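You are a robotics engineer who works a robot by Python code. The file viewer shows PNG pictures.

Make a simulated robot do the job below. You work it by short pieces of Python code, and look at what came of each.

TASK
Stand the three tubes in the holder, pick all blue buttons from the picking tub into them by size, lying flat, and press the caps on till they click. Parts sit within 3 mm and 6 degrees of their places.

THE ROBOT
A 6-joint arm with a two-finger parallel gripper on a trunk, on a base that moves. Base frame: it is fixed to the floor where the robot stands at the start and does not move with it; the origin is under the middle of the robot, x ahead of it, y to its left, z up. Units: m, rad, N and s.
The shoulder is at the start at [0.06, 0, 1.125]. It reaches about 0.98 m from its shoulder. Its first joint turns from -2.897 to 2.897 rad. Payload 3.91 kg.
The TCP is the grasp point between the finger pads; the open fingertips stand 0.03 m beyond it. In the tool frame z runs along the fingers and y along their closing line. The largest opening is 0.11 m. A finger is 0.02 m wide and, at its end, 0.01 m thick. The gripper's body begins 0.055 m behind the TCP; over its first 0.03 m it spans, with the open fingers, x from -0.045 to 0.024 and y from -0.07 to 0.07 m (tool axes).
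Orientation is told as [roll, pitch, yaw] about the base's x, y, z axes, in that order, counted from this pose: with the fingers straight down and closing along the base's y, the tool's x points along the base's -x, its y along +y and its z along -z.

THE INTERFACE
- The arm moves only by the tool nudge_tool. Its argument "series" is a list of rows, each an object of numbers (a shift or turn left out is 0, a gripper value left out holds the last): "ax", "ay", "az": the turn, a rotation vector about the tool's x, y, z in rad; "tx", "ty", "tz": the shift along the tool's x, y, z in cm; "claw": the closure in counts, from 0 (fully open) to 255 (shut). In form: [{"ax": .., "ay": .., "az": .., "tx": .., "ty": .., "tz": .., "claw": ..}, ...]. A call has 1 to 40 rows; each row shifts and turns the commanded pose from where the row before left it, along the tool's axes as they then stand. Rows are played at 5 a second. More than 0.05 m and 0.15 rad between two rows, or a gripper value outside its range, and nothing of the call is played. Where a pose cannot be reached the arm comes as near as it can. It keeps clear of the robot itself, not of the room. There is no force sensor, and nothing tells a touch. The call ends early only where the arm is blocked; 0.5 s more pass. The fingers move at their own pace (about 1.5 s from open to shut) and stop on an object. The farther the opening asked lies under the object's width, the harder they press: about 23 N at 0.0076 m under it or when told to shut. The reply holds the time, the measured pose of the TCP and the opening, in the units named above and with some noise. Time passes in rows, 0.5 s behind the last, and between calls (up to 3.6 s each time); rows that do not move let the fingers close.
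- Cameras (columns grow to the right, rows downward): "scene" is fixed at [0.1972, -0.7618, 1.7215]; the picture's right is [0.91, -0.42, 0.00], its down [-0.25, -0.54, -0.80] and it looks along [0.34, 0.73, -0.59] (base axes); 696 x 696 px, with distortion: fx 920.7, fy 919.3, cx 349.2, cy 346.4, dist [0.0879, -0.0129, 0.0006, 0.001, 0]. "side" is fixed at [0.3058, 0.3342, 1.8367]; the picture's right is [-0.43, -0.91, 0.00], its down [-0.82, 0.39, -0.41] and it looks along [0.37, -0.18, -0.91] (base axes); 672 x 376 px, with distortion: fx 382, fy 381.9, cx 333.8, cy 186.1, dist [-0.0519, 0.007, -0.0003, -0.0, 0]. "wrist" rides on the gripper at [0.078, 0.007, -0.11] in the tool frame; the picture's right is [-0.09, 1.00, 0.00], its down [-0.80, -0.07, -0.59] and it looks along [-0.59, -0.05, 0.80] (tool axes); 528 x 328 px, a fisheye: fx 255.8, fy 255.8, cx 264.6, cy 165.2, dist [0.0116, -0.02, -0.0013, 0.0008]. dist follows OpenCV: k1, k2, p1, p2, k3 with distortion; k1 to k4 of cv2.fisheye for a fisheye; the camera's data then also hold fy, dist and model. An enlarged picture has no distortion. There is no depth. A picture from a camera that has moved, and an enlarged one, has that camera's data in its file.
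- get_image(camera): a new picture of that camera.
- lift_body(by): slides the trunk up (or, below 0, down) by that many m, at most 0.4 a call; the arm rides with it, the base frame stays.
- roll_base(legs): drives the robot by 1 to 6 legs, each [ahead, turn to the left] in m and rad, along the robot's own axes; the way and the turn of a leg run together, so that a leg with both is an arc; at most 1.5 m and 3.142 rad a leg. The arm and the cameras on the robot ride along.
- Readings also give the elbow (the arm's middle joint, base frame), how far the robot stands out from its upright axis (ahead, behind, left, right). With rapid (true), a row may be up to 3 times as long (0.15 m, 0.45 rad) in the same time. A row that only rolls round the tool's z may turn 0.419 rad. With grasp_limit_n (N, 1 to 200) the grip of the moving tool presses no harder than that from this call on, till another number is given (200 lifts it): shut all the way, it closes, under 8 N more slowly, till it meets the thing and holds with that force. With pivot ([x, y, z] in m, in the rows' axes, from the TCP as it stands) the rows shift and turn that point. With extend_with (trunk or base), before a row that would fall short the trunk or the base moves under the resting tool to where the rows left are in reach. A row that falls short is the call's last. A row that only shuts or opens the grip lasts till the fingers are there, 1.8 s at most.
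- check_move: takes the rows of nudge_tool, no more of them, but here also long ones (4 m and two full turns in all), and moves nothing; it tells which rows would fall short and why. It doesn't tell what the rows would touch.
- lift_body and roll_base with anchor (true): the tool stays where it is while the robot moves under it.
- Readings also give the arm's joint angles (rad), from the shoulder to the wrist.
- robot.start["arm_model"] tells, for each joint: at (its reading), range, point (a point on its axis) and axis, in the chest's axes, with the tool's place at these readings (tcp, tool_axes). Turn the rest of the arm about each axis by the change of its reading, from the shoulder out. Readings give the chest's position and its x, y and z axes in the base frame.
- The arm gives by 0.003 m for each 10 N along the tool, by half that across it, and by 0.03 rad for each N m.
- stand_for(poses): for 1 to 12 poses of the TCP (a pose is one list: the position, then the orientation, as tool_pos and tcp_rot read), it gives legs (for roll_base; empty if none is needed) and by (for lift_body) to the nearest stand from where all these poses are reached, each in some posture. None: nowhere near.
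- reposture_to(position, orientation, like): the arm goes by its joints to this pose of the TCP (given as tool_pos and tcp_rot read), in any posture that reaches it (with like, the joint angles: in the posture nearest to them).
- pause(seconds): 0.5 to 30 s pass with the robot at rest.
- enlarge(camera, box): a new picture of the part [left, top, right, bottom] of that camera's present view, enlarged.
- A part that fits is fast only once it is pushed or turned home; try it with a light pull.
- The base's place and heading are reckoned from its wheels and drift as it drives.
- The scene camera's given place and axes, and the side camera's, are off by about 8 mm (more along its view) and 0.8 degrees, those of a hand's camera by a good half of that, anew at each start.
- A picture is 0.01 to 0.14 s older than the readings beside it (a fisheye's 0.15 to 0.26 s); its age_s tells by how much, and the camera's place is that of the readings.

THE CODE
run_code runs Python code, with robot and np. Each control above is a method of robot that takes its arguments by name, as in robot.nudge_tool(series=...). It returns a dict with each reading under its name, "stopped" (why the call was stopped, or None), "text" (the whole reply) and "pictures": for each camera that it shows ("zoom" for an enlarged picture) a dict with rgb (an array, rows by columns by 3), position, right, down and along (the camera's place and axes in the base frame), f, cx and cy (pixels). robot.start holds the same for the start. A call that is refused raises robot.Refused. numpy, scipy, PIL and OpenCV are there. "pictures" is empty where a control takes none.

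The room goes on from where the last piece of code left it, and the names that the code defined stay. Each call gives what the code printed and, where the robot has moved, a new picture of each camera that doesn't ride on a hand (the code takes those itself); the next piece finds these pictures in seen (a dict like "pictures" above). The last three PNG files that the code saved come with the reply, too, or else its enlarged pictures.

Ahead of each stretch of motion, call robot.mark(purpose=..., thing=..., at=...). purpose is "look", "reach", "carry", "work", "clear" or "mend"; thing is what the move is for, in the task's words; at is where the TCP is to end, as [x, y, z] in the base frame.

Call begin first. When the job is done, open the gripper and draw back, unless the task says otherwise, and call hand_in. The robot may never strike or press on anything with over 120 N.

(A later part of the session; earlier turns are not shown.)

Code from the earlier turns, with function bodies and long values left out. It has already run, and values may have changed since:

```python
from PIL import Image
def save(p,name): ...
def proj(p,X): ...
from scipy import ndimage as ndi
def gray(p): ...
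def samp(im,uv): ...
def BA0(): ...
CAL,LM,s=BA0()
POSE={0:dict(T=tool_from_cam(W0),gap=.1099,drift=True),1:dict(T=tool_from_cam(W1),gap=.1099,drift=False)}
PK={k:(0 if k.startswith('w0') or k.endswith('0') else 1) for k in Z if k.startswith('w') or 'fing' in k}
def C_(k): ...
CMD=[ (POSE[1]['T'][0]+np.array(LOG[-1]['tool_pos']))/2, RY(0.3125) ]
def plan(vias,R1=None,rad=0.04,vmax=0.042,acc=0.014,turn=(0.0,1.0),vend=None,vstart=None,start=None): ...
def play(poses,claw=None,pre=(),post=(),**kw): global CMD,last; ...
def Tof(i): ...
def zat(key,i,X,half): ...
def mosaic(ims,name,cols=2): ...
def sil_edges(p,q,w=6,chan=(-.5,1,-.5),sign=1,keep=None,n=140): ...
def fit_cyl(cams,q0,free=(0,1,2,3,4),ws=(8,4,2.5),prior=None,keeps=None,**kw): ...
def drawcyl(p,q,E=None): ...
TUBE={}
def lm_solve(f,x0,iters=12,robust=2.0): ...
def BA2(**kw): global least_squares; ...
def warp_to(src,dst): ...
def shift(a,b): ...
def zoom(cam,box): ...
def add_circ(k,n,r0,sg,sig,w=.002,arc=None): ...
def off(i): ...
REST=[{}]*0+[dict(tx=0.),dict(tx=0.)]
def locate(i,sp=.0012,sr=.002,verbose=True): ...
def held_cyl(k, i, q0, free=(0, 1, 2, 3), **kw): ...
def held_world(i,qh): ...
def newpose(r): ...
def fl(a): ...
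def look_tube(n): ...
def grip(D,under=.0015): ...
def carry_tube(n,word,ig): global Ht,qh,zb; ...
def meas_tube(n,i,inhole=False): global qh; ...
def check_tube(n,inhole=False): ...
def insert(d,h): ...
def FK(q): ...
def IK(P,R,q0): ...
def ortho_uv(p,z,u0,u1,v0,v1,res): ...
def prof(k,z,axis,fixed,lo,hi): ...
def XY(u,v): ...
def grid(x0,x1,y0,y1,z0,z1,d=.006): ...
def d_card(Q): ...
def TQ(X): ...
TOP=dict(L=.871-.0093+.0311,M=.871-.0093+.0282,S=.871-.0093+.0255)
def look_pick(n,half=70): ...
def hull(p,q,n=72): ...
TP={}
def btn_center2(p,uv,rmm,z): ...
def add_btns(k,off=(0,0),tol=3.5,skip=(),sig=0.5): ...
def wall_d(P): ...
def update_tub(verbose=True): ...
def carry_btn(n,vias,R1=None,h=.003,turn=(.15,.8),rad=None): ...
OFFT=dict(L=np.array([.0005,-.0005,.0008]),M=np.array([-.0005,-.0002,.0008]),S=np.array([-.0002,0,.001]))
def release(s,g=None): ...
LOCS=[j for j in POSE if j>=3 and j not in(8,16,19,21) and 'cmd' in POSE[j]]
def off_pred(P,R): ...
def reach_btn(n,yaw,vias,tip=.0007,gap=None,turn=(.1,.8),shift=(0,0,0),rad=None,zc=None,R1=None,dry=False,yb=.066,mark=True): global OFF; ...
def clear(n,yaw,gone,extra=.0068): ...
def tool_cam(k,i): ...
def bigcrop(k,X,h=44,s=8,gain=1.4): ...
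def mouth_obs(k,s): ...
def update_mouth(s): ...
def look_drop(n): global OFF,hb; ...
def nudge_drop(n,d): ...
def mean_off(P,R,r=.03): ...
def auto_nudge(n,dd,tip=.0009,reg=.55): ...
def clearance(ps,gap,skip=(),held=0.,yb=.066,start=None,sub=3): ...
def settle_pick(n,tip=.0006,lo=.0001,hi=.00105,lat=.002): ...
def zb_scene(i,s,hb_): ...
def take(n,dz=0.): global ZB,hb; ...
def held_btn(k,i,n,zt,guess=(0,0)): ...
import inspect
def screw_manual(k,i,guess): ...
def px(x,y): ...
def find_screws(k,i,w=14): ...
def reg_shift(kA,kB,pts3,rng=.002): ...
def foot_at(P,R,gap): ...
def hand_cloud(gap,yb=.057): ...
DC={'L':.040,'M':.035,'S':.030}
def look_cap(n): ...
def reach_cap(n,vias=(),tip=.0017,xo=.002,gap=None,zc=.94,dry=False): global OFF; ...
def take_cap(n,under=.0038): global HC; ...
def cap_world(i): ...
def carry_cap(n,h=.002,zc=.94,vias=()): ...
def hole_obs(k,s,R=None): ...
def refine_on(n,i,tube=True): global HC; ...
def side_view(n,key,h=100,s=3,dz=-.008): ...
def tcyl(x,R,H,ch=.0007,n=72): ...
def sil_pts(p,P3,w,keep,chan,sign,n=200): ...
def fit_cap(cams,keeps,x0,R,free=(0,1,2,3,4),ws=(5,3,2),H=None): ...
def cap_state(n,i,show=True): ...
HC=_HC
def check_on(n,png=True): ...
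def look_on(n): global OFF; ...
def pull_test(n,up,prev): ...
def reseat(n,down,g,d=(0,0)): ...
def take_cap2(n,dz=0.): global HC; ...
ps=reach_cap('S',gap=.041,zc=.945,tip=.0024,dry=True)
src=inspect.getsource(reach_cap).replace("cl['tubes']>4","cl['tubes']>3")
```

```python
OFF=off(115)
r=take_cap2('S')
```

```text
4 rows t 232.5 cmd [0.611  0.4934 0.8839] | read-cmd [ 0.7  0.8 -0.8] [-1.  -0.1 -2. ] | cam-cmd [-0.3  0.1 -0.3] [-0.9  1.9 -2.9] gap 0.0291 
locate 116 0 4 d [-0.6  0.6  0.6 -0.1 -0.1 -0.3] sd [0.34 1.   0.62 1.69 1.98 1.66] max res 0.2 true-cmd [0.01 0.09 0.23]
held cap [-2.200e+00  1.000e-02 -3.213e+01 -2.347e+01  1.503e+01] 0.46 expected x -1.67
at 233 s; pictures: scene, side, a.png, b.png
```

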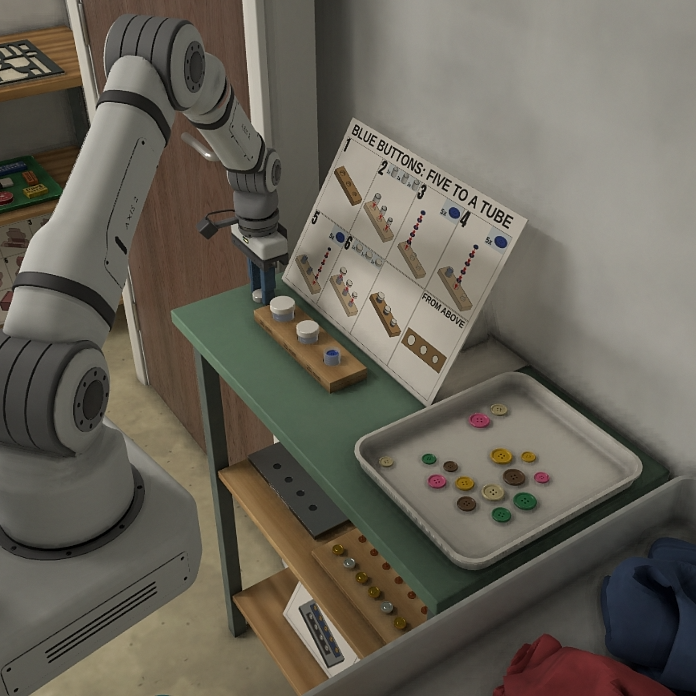

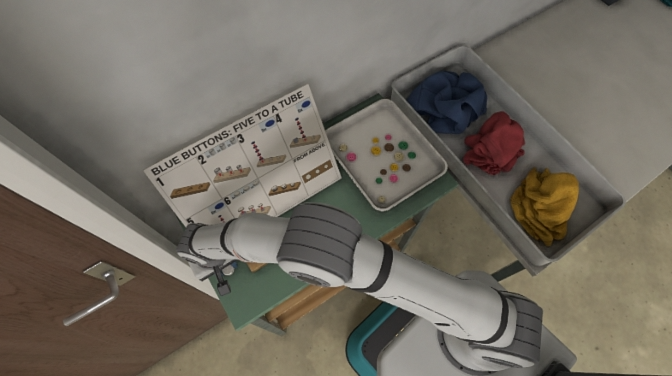

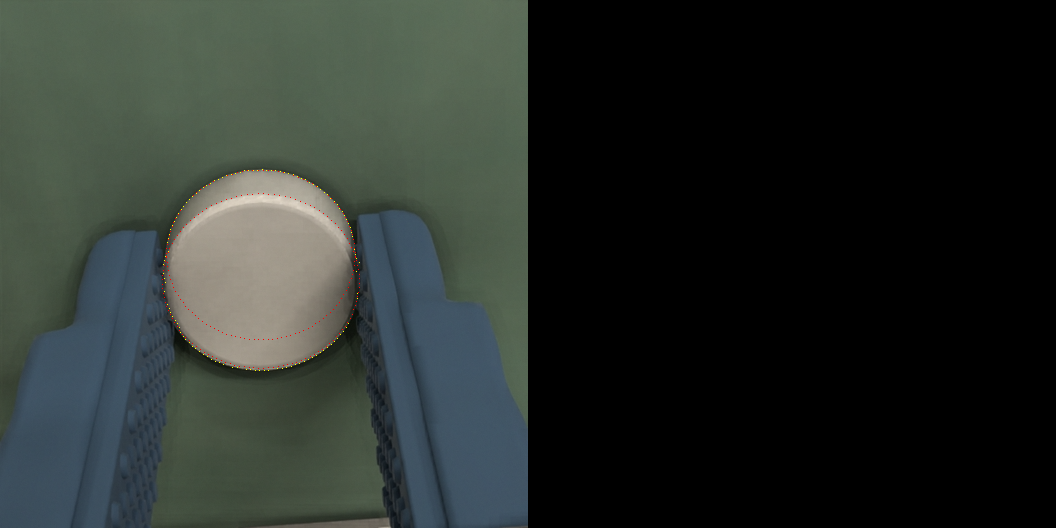

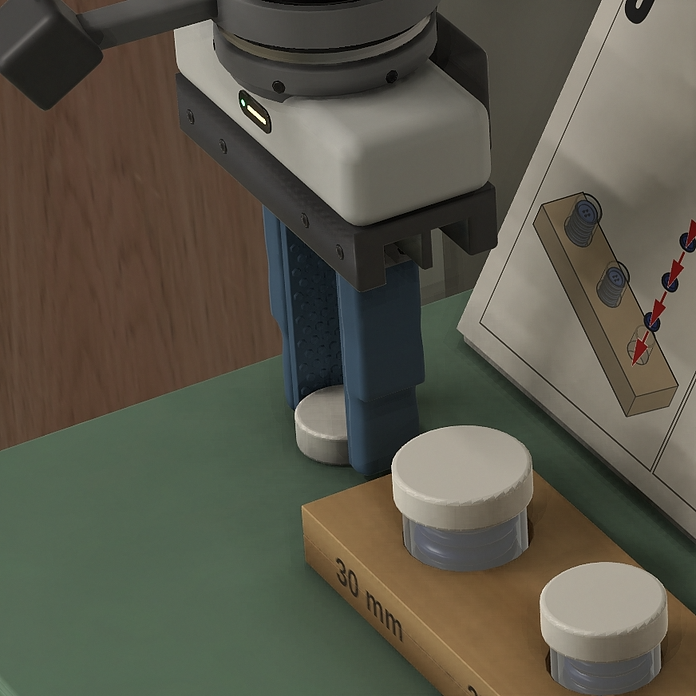

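```python
HC[2:4]+=.0004
h=LM['hS']; k='sc_mouthS'; zat(k,max(POSE),h+[0,0,.01],58); PK.pop(k)
q,e,Es=fit_cyl([C_(k)],[TP['S'][0],TP['S'][1],h[2]+.001,TP['S'][2],TUBE['S'][4]],free=(0,1),chan=(0,0,1),sign=-1,ws=(4,3,2.5),keeps=[lambda P,N:N[:,1]<.25]); print(((q[:2]-TP['S'][:2])*1000).round(2),e)
print([(j,(off(j)*1000).round(1).tolist()) for j in LOCS if np.linalg.norm(POSE[j]['cmd'][0][:2]-TP['S'][:2])<.02])
OFFT['S']=np.array([-.0008,0.,-.0005])
r=carry_cap('S',h=.0022,zc=.945)
i,x=check_on('S'); LOCS.append(i)
```

```text
[0.05 0.07] 0.25487072002958655
[(7, [-0.2, -0.0, 1.0]), (68, [-0.7, 0.4, -0.0]), (72, [-1.8, -0.5, -0.1]), (73, [-0.5, -0.6, 0.3]), (74, [-1.1, -0.1, 0.2]), (79, [-0.6, 0.3, -0.7]), (80, [-0.9, 0.3, 0.5]), (84, [-1.4, -1.1, -1.2]), (85, [-1.1, -0.9, -1.2]), (86, [-2.0, -0.9, -1.0]), (88, [-1.1, -0.2, -0.6]), (89, [-0.8, 0.0, 0.1]), (94, [-0.6, 0.7, 0.1]), (95, [-0.6, -0.0, 0.1])]
12 {'reach': -0.0, 'roll': 1, 'card': 38.7, 'wall': 201.8, 'arm-card': 112.2, 'tubes': 3.2, 'tub': 145.3, 'btn': 186.1}
[611. 493. 890.] [611. 493. 904.] [611. 493. 926.] [613. 476. 945.] [618. 438. 945.] [623. 397. 945.] [628. 357. 945.] [633. 317. 945.] [637. 286. 945.] [640. 264. 942.] [640. 262. 928.] [640. 262. 922.] 14 rows t 235.4 cmd [0.64   0.2618 0.9218] | read-cmd [ 1.7  0.4 -1.2] [-1.  -0.1 -2. ] | cam-cmd [ 0.9 -0.7 -1.4] [-0.7  0.2 -3.7] gap 0.0291 
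locate 117 1 4 d [ 0.6 -0.3 -0.   0.1  1.3 -0.1] sd [0.13 0.16 0.2  1.59 1.19 1.58] max res 0.4 true-cmd [-0.24 -0.33  0.07]
cap by hand pose [ 0.51 -0.35  2.77]
117 cap bottom centre - TP [ 0.26 -0.54  3.52] tilt deg [-1.1 -3.1] 0.24 | tube dx(scene) 0.03 28 0.27
at 235 s; pictures: scene, side, a.png
```

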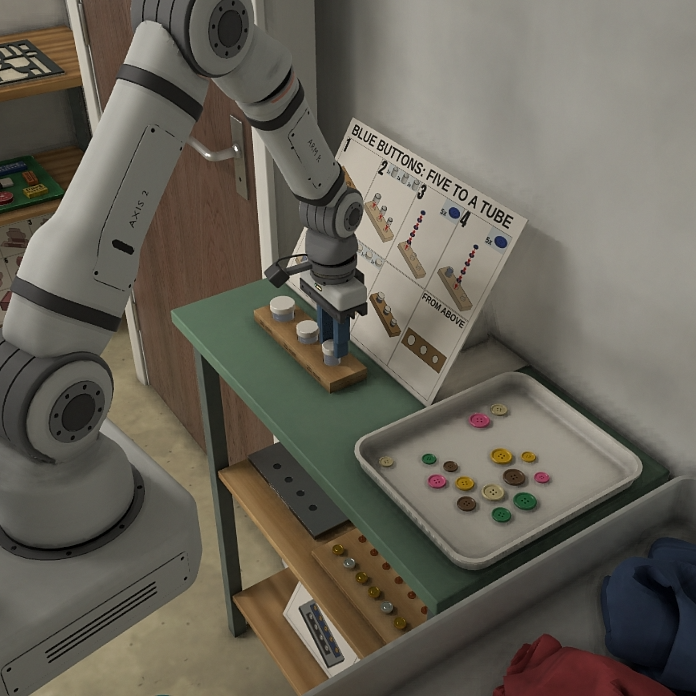

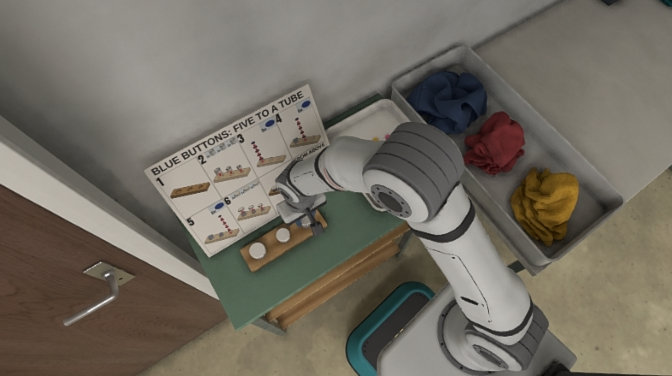

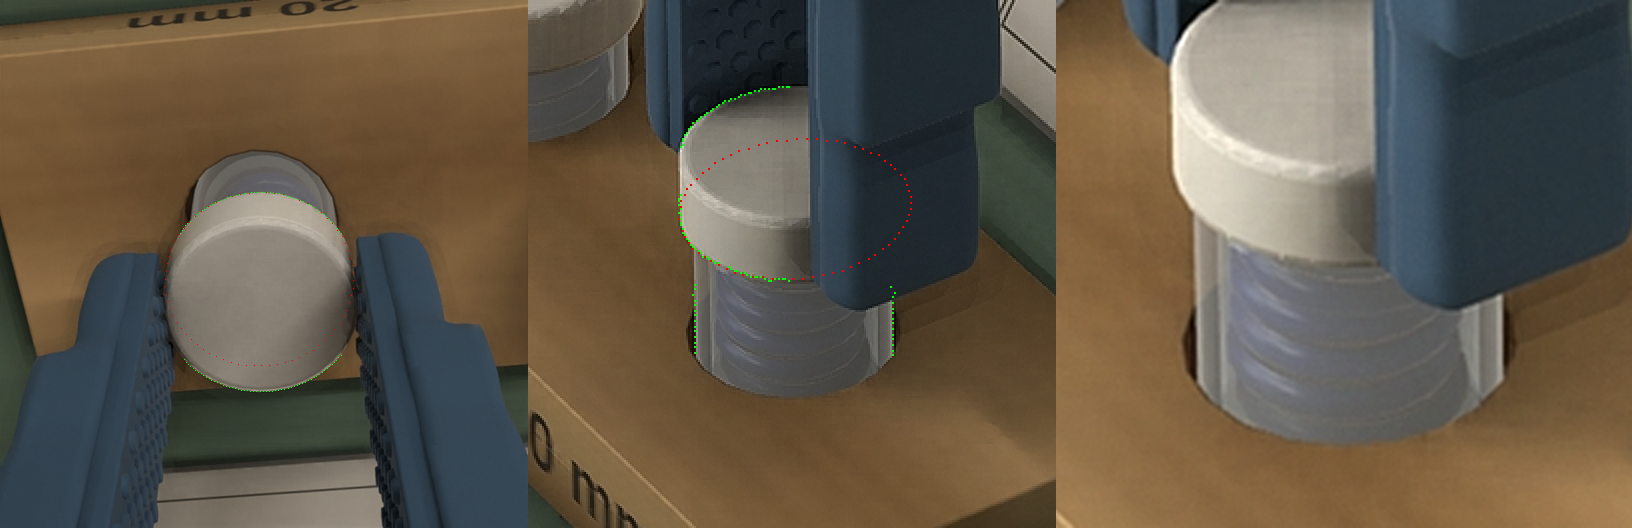

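```python
c=CMD[0].copy(); R1=CMD[1].copy()
robot.mark(purpose='work',thing='small cap',at=fl(c+OFFT['S']+[0,0,-.010]))
d=np.array([-.00018,.00028,0])
r=play([(c+d+[0,0,-.0012],R1),(c+d+[0,0,-.0028],R1),(c+d+[0,0,-.0044],R1),(c+d+[0,0,-.0058],R1)],post=REST)
i,x=check_on('S')
```

```text
6 rows t 236.7 cmd [0.6398 0.2621 0.916 ] | read-cmd [ 1.2 -1.  -1. ] [-1.  -0.1 -2. ] | cam-cmd [ 0.1 -1.3 -2. ] [-2.6 -0.3 -4.2] gap 0.0291 
locate 118 1 4 d [ 0.9 -0.1 -0.3  0.5  1.5 -0.1] sd [0.13 0.15 0.2  1.6  1.22 1.58] max res 0.4 true-cmd [ 0.14 -0.06 -0.35]
cap by hand pose [ 0.72  0.19 -3.45]
118 cap bottom centre - TP [ 0.46  0.03 -2.67] tilt deg [-1.2 -3.1] 0.25 | tube dx(scene) 0.12 29 0.29
at 237 s; pictures: scene, side, a.png
```

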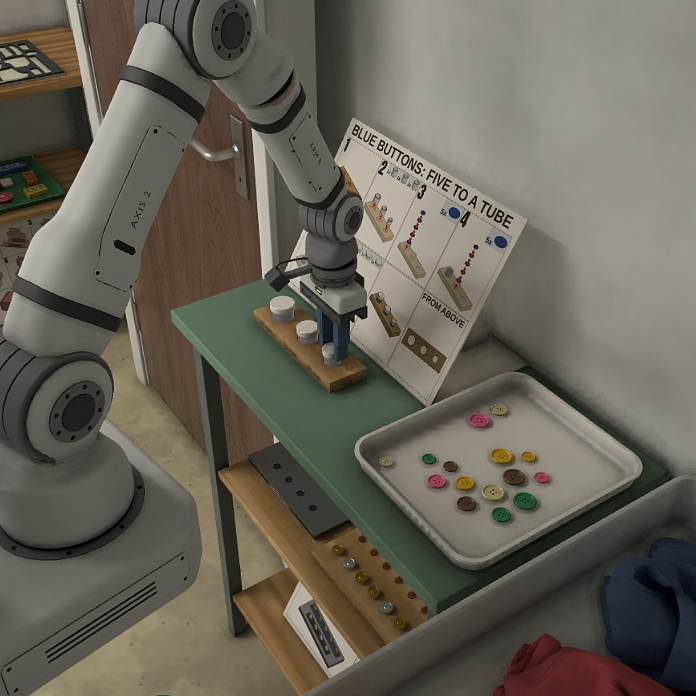

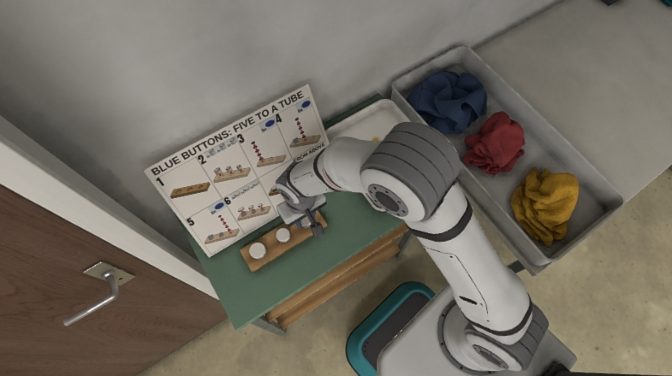

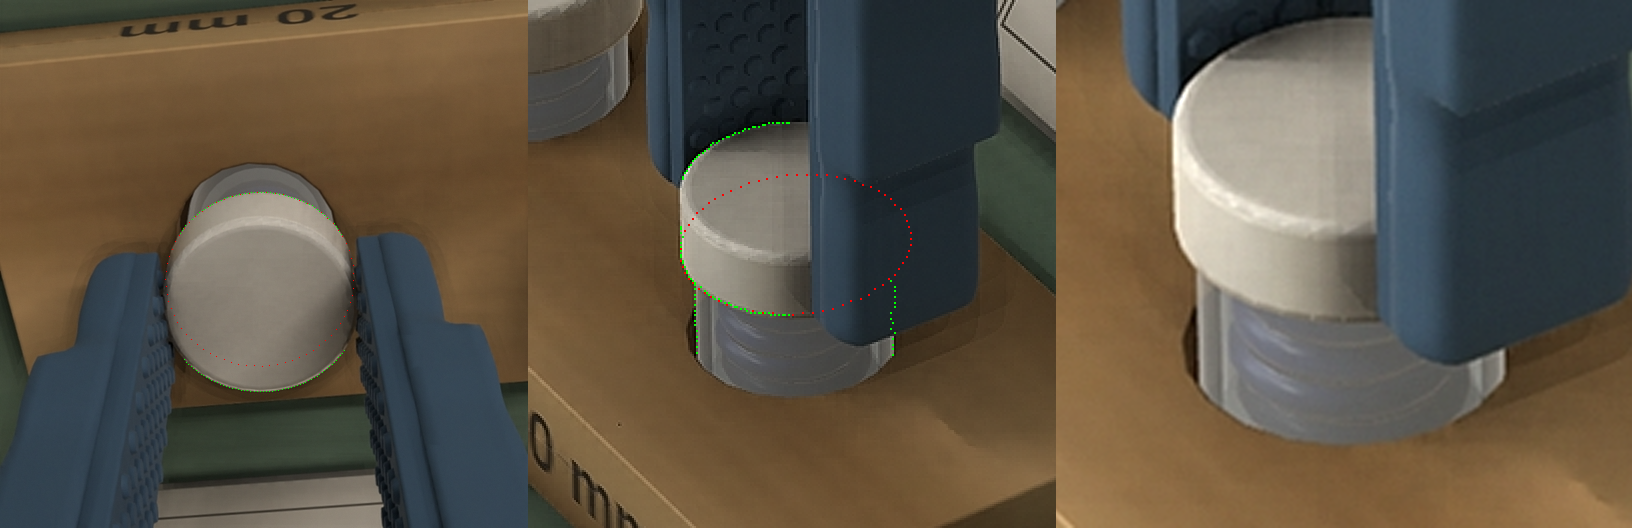

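```python
c=CMD[0].copy(); R1=CMD[1].copy(); d=np.array([-.0005,-.0002,0])
r=play([(c+d+[0,0,-z],R1) for z in (.002,.0044,.0068,.009,.011,.0128)],post=REST)
HC[2:4]+=.0016
i,x=check_on('S'); iPS=i
```

```text
8 rows t 238.4 cmd [0.6393 0.2619 0.9032] | read-cmd [ 1.8 -0.6  5.1] [ 1.4 -2.8  0. ] | cam-cmd [ 0.6 -0.5  3.9] [ 0.3 -2.9 -4.1] gap 0.0291 
locate 119 1 4 d [ 0.8 -0.   0.5 -0.1 -0.7 -0.8] sd [0.13 0.15 0.2  1.6  1.23 1.6 ] max res 0.4 true-cmd [-0.01 -0.05  6.44]
cap by hand pose [ 0.21  0.06 -7.86]
119 cap bottom centre - TP [-0.16 -0.15 -6.9 ] tilt deg [-1.3 -3.1] 0.26 | tube dx(scene) 0.07 22 0.42
at 238 s; pictures: scene, side, a.png
```

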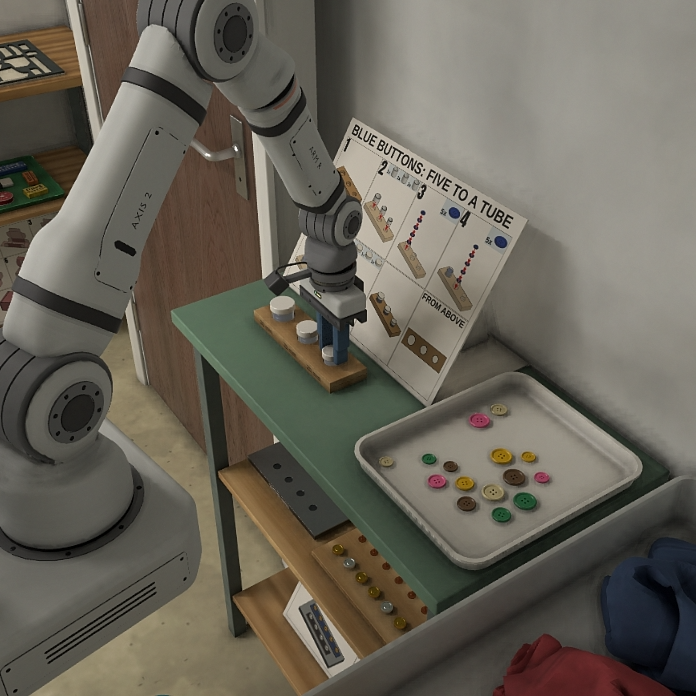

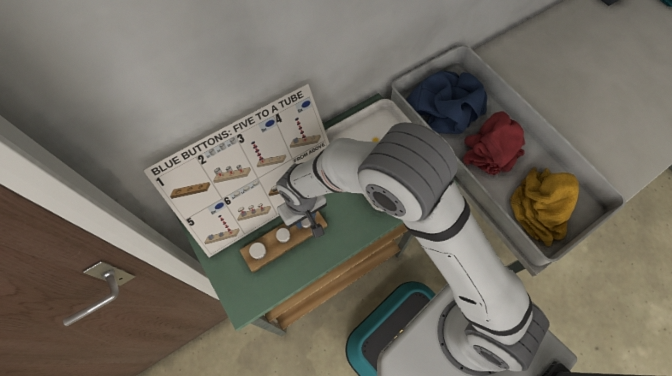

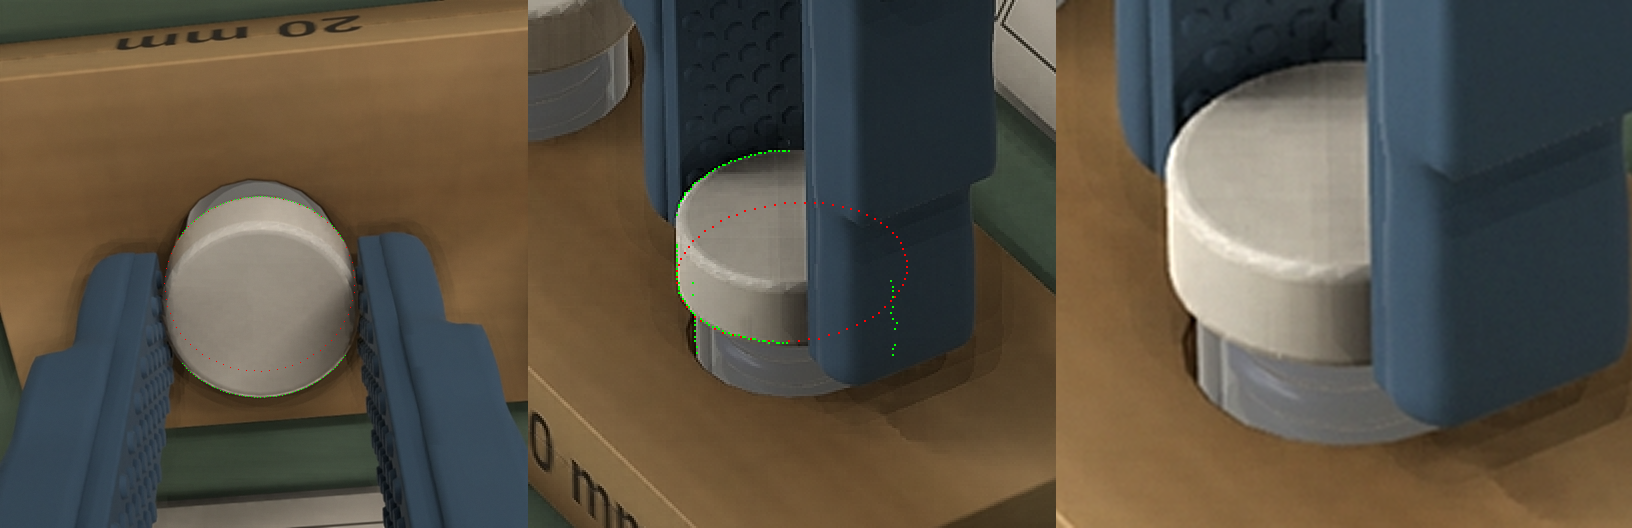

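```python
i,x=pull_test('S',.0094,iPS)
```

```text
6 rows t 239.7 cmd [0.6393 0.2619 0.9126] | read-cmd [ 0.9 -1.8 -2.2] [-3.1  0.5 -1. ] | cam-cmd [ 0.2 -2.  -0.7] [-2.1  0.7 -3.7] gap 0.0295 
locate 120 1 4 d [ 0.3 -0.6 -0.7  1.   0.4 -0.6] sd [0.13 0.15 0.2  1.62 1.22 1.59] max res 0.5 true-cmd [-0.47 -0.57 -0.81]
cap by hand pose [-0.38 -0.54 -5.7 ]
120 cap bottom centre - TP [-0.72 -0.72 -4.44] tilt deg [-1.2 -2.8] 0.28 | tube dx(scene) -0.31 23 0.18
at 240 s; pictures: scene, side, a.png, b.png
```

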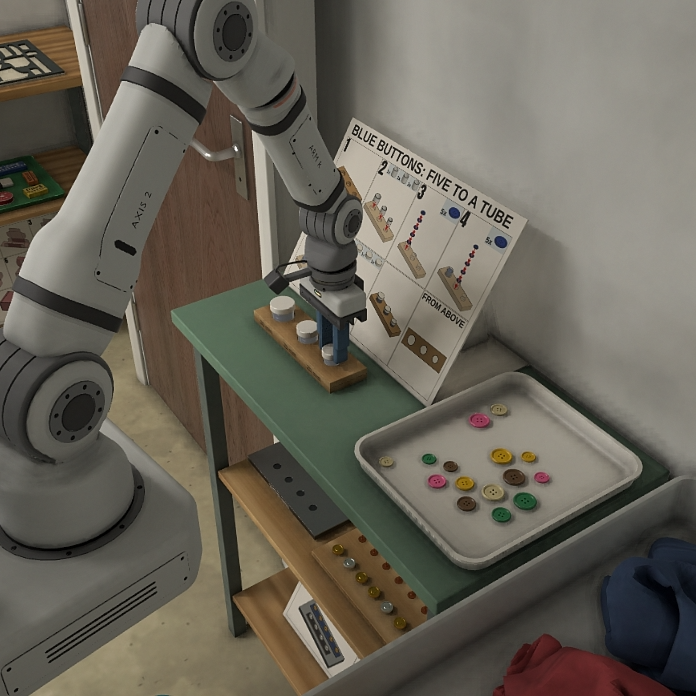

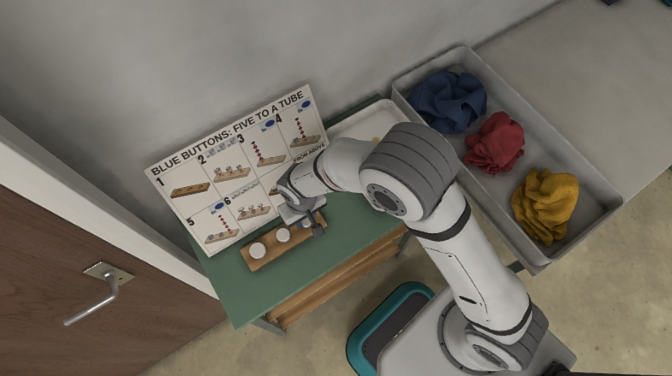

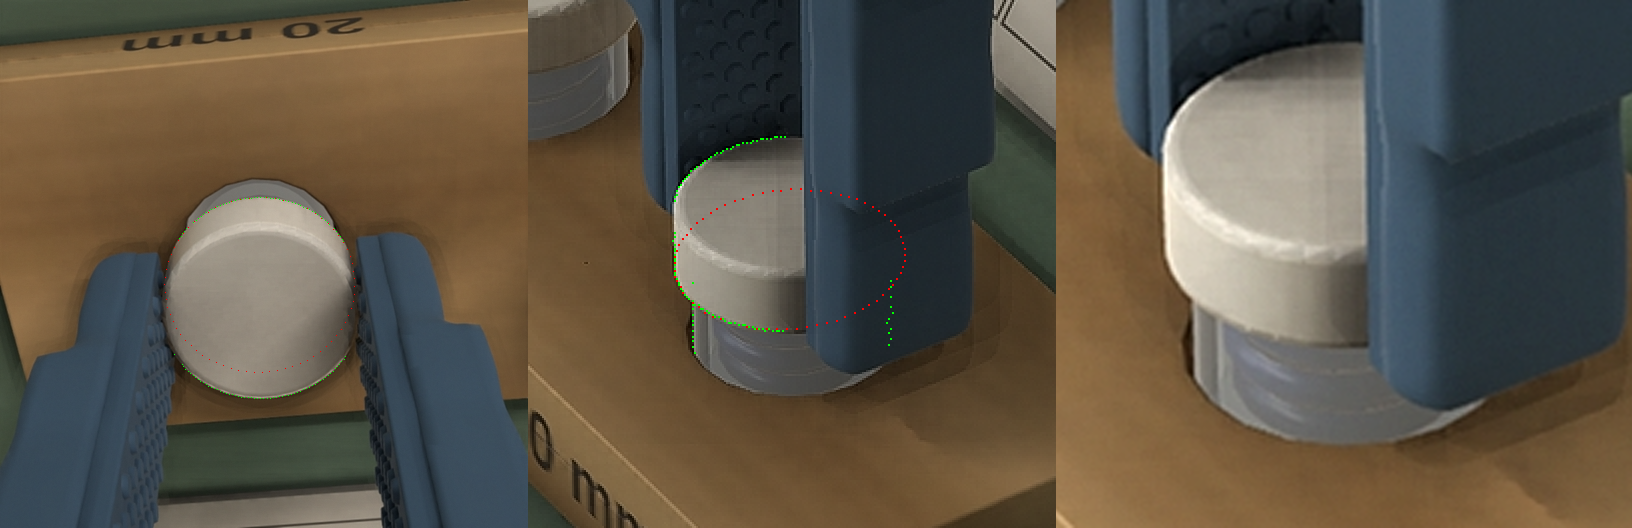

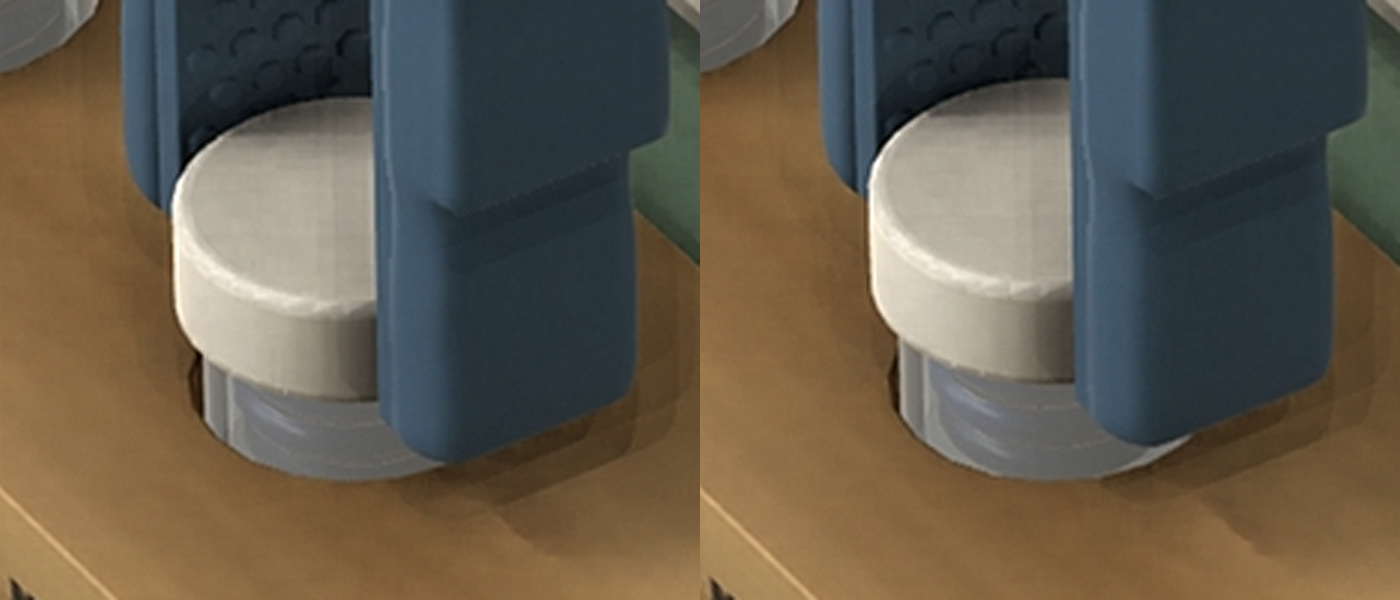

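```python
def stack_shift(n,a,b):
    pA,pB=C_('sc_side%d'%a),C_('sc_side%d'%b); gA=ndi.gaussian_filter(gray(pA),.7); gB=ndi.gaussian_filter(gray(pB),.7)
    gA=gA-ndi.gaussian_filter(gA,4); gB=gB-ndi.gaussian_filter(gB,4)
    c=proj(pA,np.r_[TP[n][:2],.871])[0]; r=TUBE[n][4]
    P=proj(pA,np.array([[TP[n][0]+r*np.cos(t),TP[n][1]+r*np.sin(t),z] for t in np.radians(np.arange(205,255,1.5)) for z in np.arange(.8725,TP[n][2]-.009,.0002)]))
    a_=samp(gA,P[None])[0]; g=np.arange(-14,14.1,.5); gx=np.arange(-3,3.1,.5)
    S_=np.array([[np.corrcoef(a_,samp(gB,(P+[dx,dy])[None])[0])[0,1] for dx in gx] for dy in g]).max(1)
    print(n,'best dy px',g[S_.argmax()],round(S_.max(),2),'| at 0:',round(S_[len(g)//2],2))
stack_shift('S',119,120); stack_shift('M',113,114); stack_shift('L',107,108)
X=np.r_[LM['hS'][:2],.870]
A=bigcrop('sc_side119',X,44,7,1.8); B=bigcrop('sc_side120',X,44,7,1.8)
Image.fromarray(np.hstack([np.asarray(A['rgb'])[:,220:950],np.asarray(B['rgb'])[:,220:950]])).save('b.png')
```

```text
S best dy px -6.0 0.98 | at 0: -0.22
M best dy px -7.0 0.96 | at 0: -0.12
L best dy px -11.0 0.97 | at 0: 0.19
at 240 s; pictures: b.png
```

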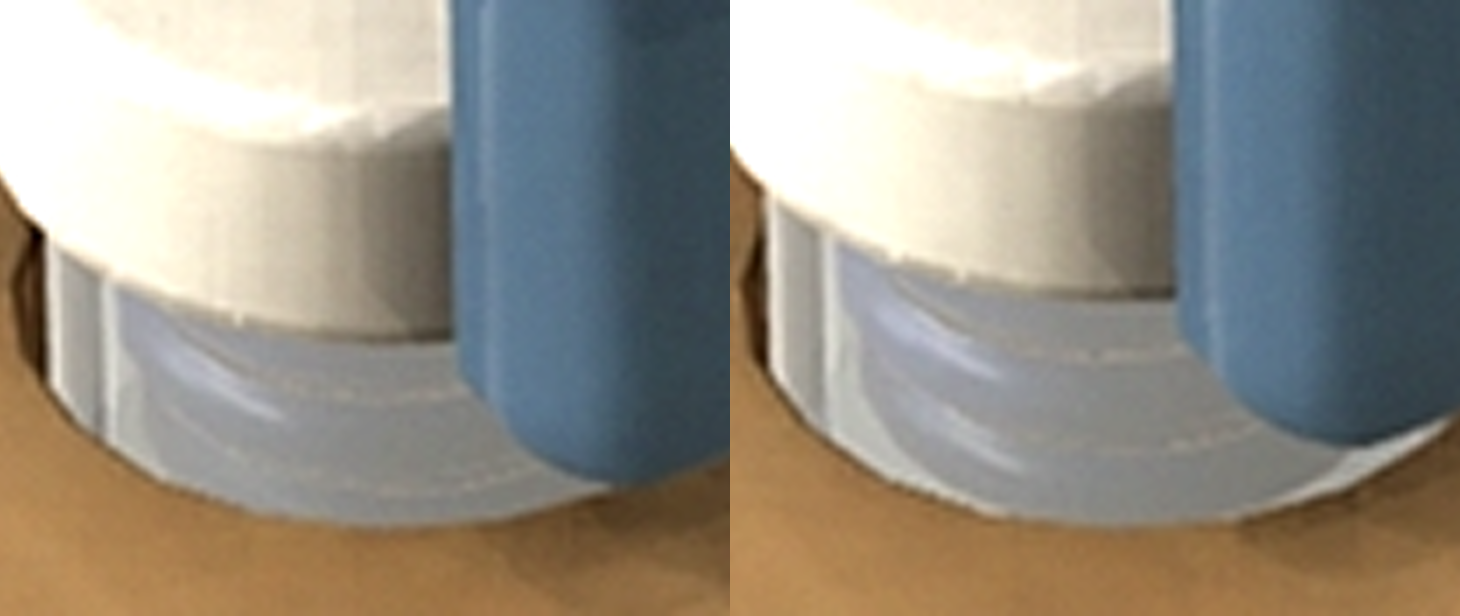

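```python
reseat('S',.0028,.042)
```

```text
4 rows t 240.6 cmd [0.6393 0.2619 0.9098] | read-cmd [ 0.5  0.2 -0.7] [-3.1  0.5 -1. ] | cam-cmd [-0.6 -1.1 -1.5] [-2.8 -0.2 -3. ] gap 0.0295 
2 rows t 241.6 cmd [0.6393 0.2619 0.9098] | read-cmd [ 0.7  0.3 -0.9] [-3.1  0.5 -1. ] | cam-cmd [-0.4 -1.  -1.7] [-2.9  0.1 -3. ] gap 0.0419
at 242 s; pictures: scene, side, a.png
```

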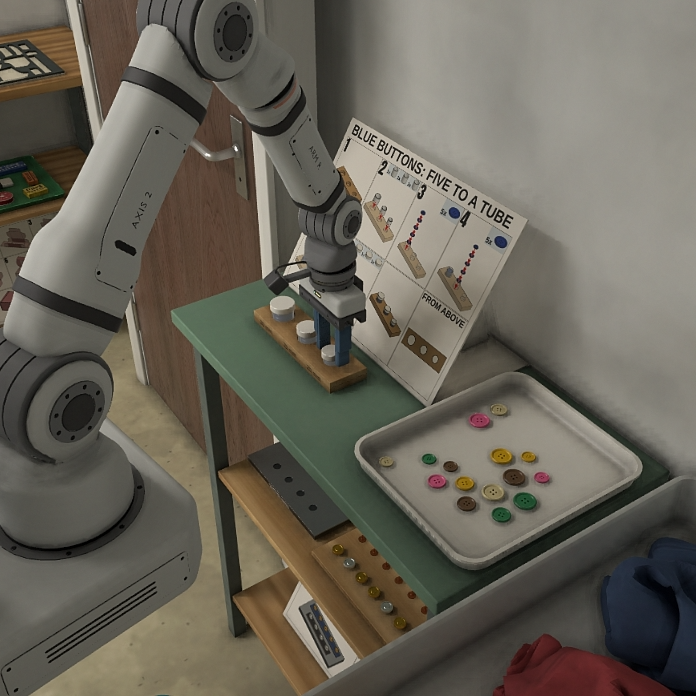

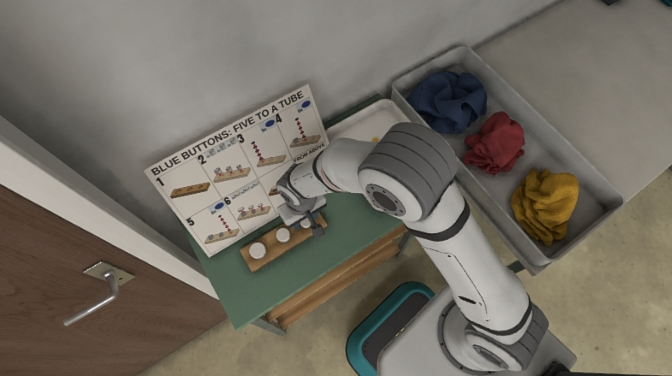

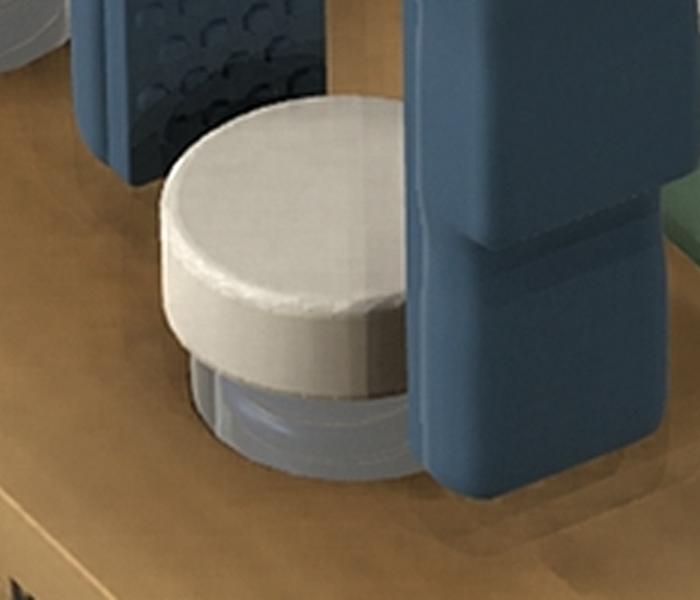

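```python
c=CMD[0].copy(); e=np.array([.595,.205,1.06])
ps=plan([[c[0],c[1],.975],e],R1=CMD[1],rad=[.035],acc=.011)
print(clearance(ps[2:],.11,skip=(),yb=.07,start=ps[1]),[(P*1000).round(0).tolist() for P,R in ps])
robot.mark(purpose='clear',thing='capped tubes',at=fl(e))
r=play(ps,claw={3:0},post=REST)
i=newpose(r); ims=[]
for n in 'LMS':
    X=np.r_[LM['h'+n][:2],TP[n][2]-.007]; ks,kd='sc_f'+n,'sd_f'+n; zat(ks,i,X,58); zat(kd,i,X,56); PK.pop(ks); PK.pop(kd)
    x,e_,Es=fit_cap([C_(ks),C_(kd)],[lambda P,N:N[:,0]<2,lambda P,N:N[:,0]<2],np.r_[X,0,0],DC[n]/2,ws=(8,5,3,2))
    print(n,'cap centre - hole',((x[:2]-LM['h'+n][:2])*1000).round(2),'bottom - rim',round((x[2]-TP[n][2])*1000,2),'tilt',np.degrees(x[3:]).round(1),round(e_,2))
a=zoom('scene',[245,280,375,410]); save(a,'a.png'); save(zoom('side',[225,195,345,262]),'b.png'); save(r['w'],'c.png')
```

```text
{'reach': -0.0, 'roll': 1, 'card': 70.2, 'wall': 210.2, 'arm-card': 148.5, 'tubes': 19.8, 'tub': 111.6, 'btn': 153.6} [[639.0, 262.0, 917.0], [639.0, 262.0, 934.0], [638.0, 260.0, 961.0], [629.0, 249.0, 994.0], [615.0, 230.0, 1022.0], [604.0, 217.0, 1042.0], [598.0, 209.0, 1055.0], [595.0, 205.0, 1060.0]]
10 rows t 243.7 cmd [0.595 0.205 1.06 ] | read-cmd [ 0.4 -0.8 -0.7] [ 3.7 -4.5  0. ] | cam-cmd [-1.1 -0.7 -0.2] [ 2.4 -4.7 -2.1] gap 0.1097 
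L cap centre - hole [-0.62  0.2 ] bottom - rim -6.95 tilt [ 0.4 -0.4] 0.24
M cap centre - hole [ 0.23 -0.37] bottom - rim -6.51 tilt [ 0.1 -0.7] 0.24
S cap centre - hole [-0.62  0.8 ] bottom - rim -6.74 tilt [ 0.4 -0.7] 0.25
at 244 s; pictures: scene, side, a.png, b.png, c.png
```

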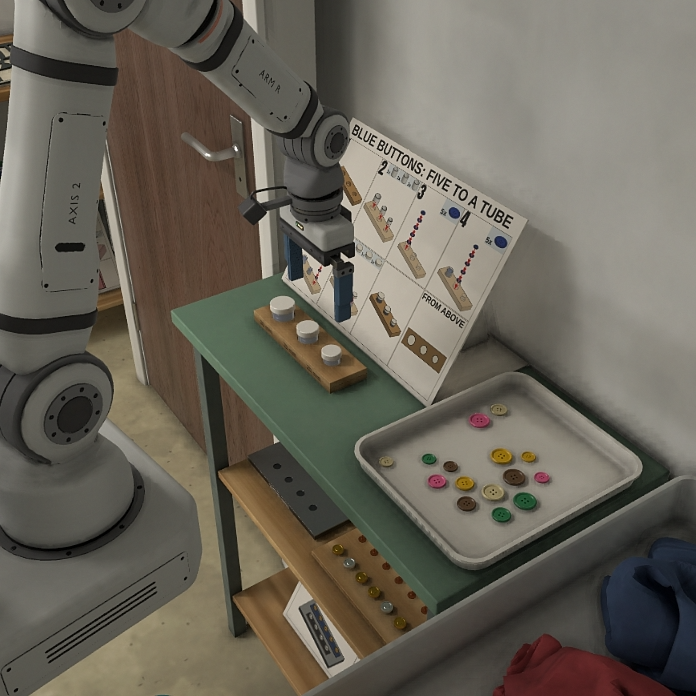

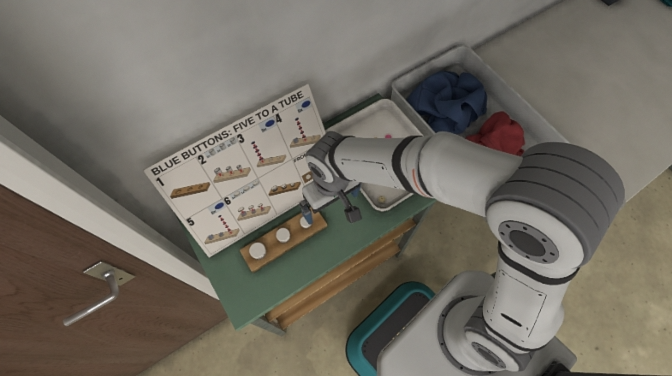

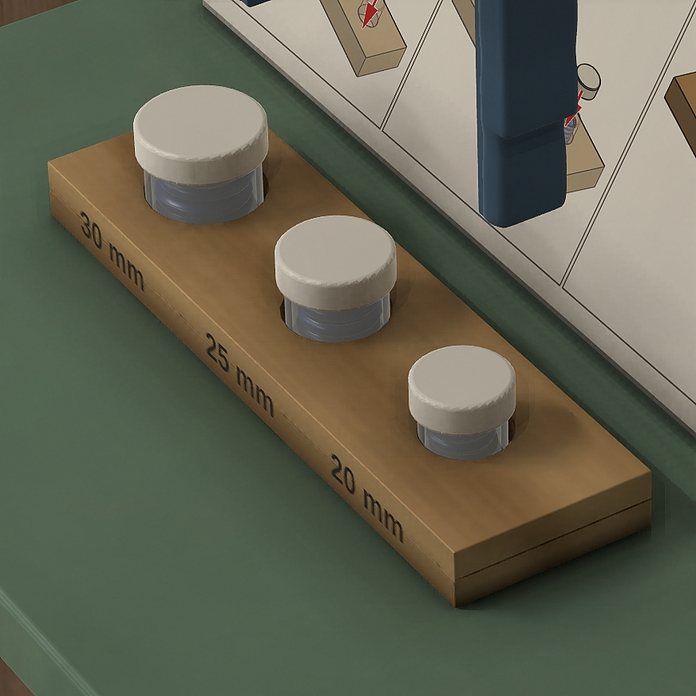

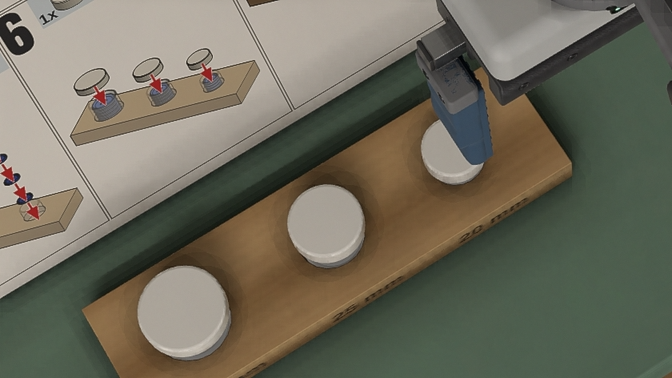

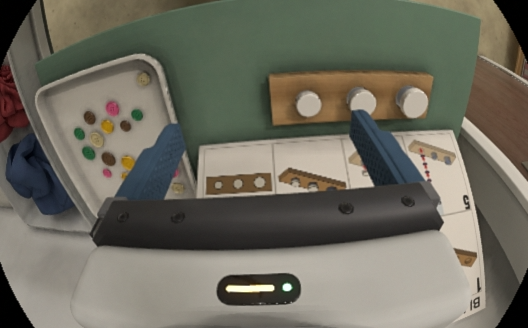

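Request:
hand_in()

```text
Handed in.
```

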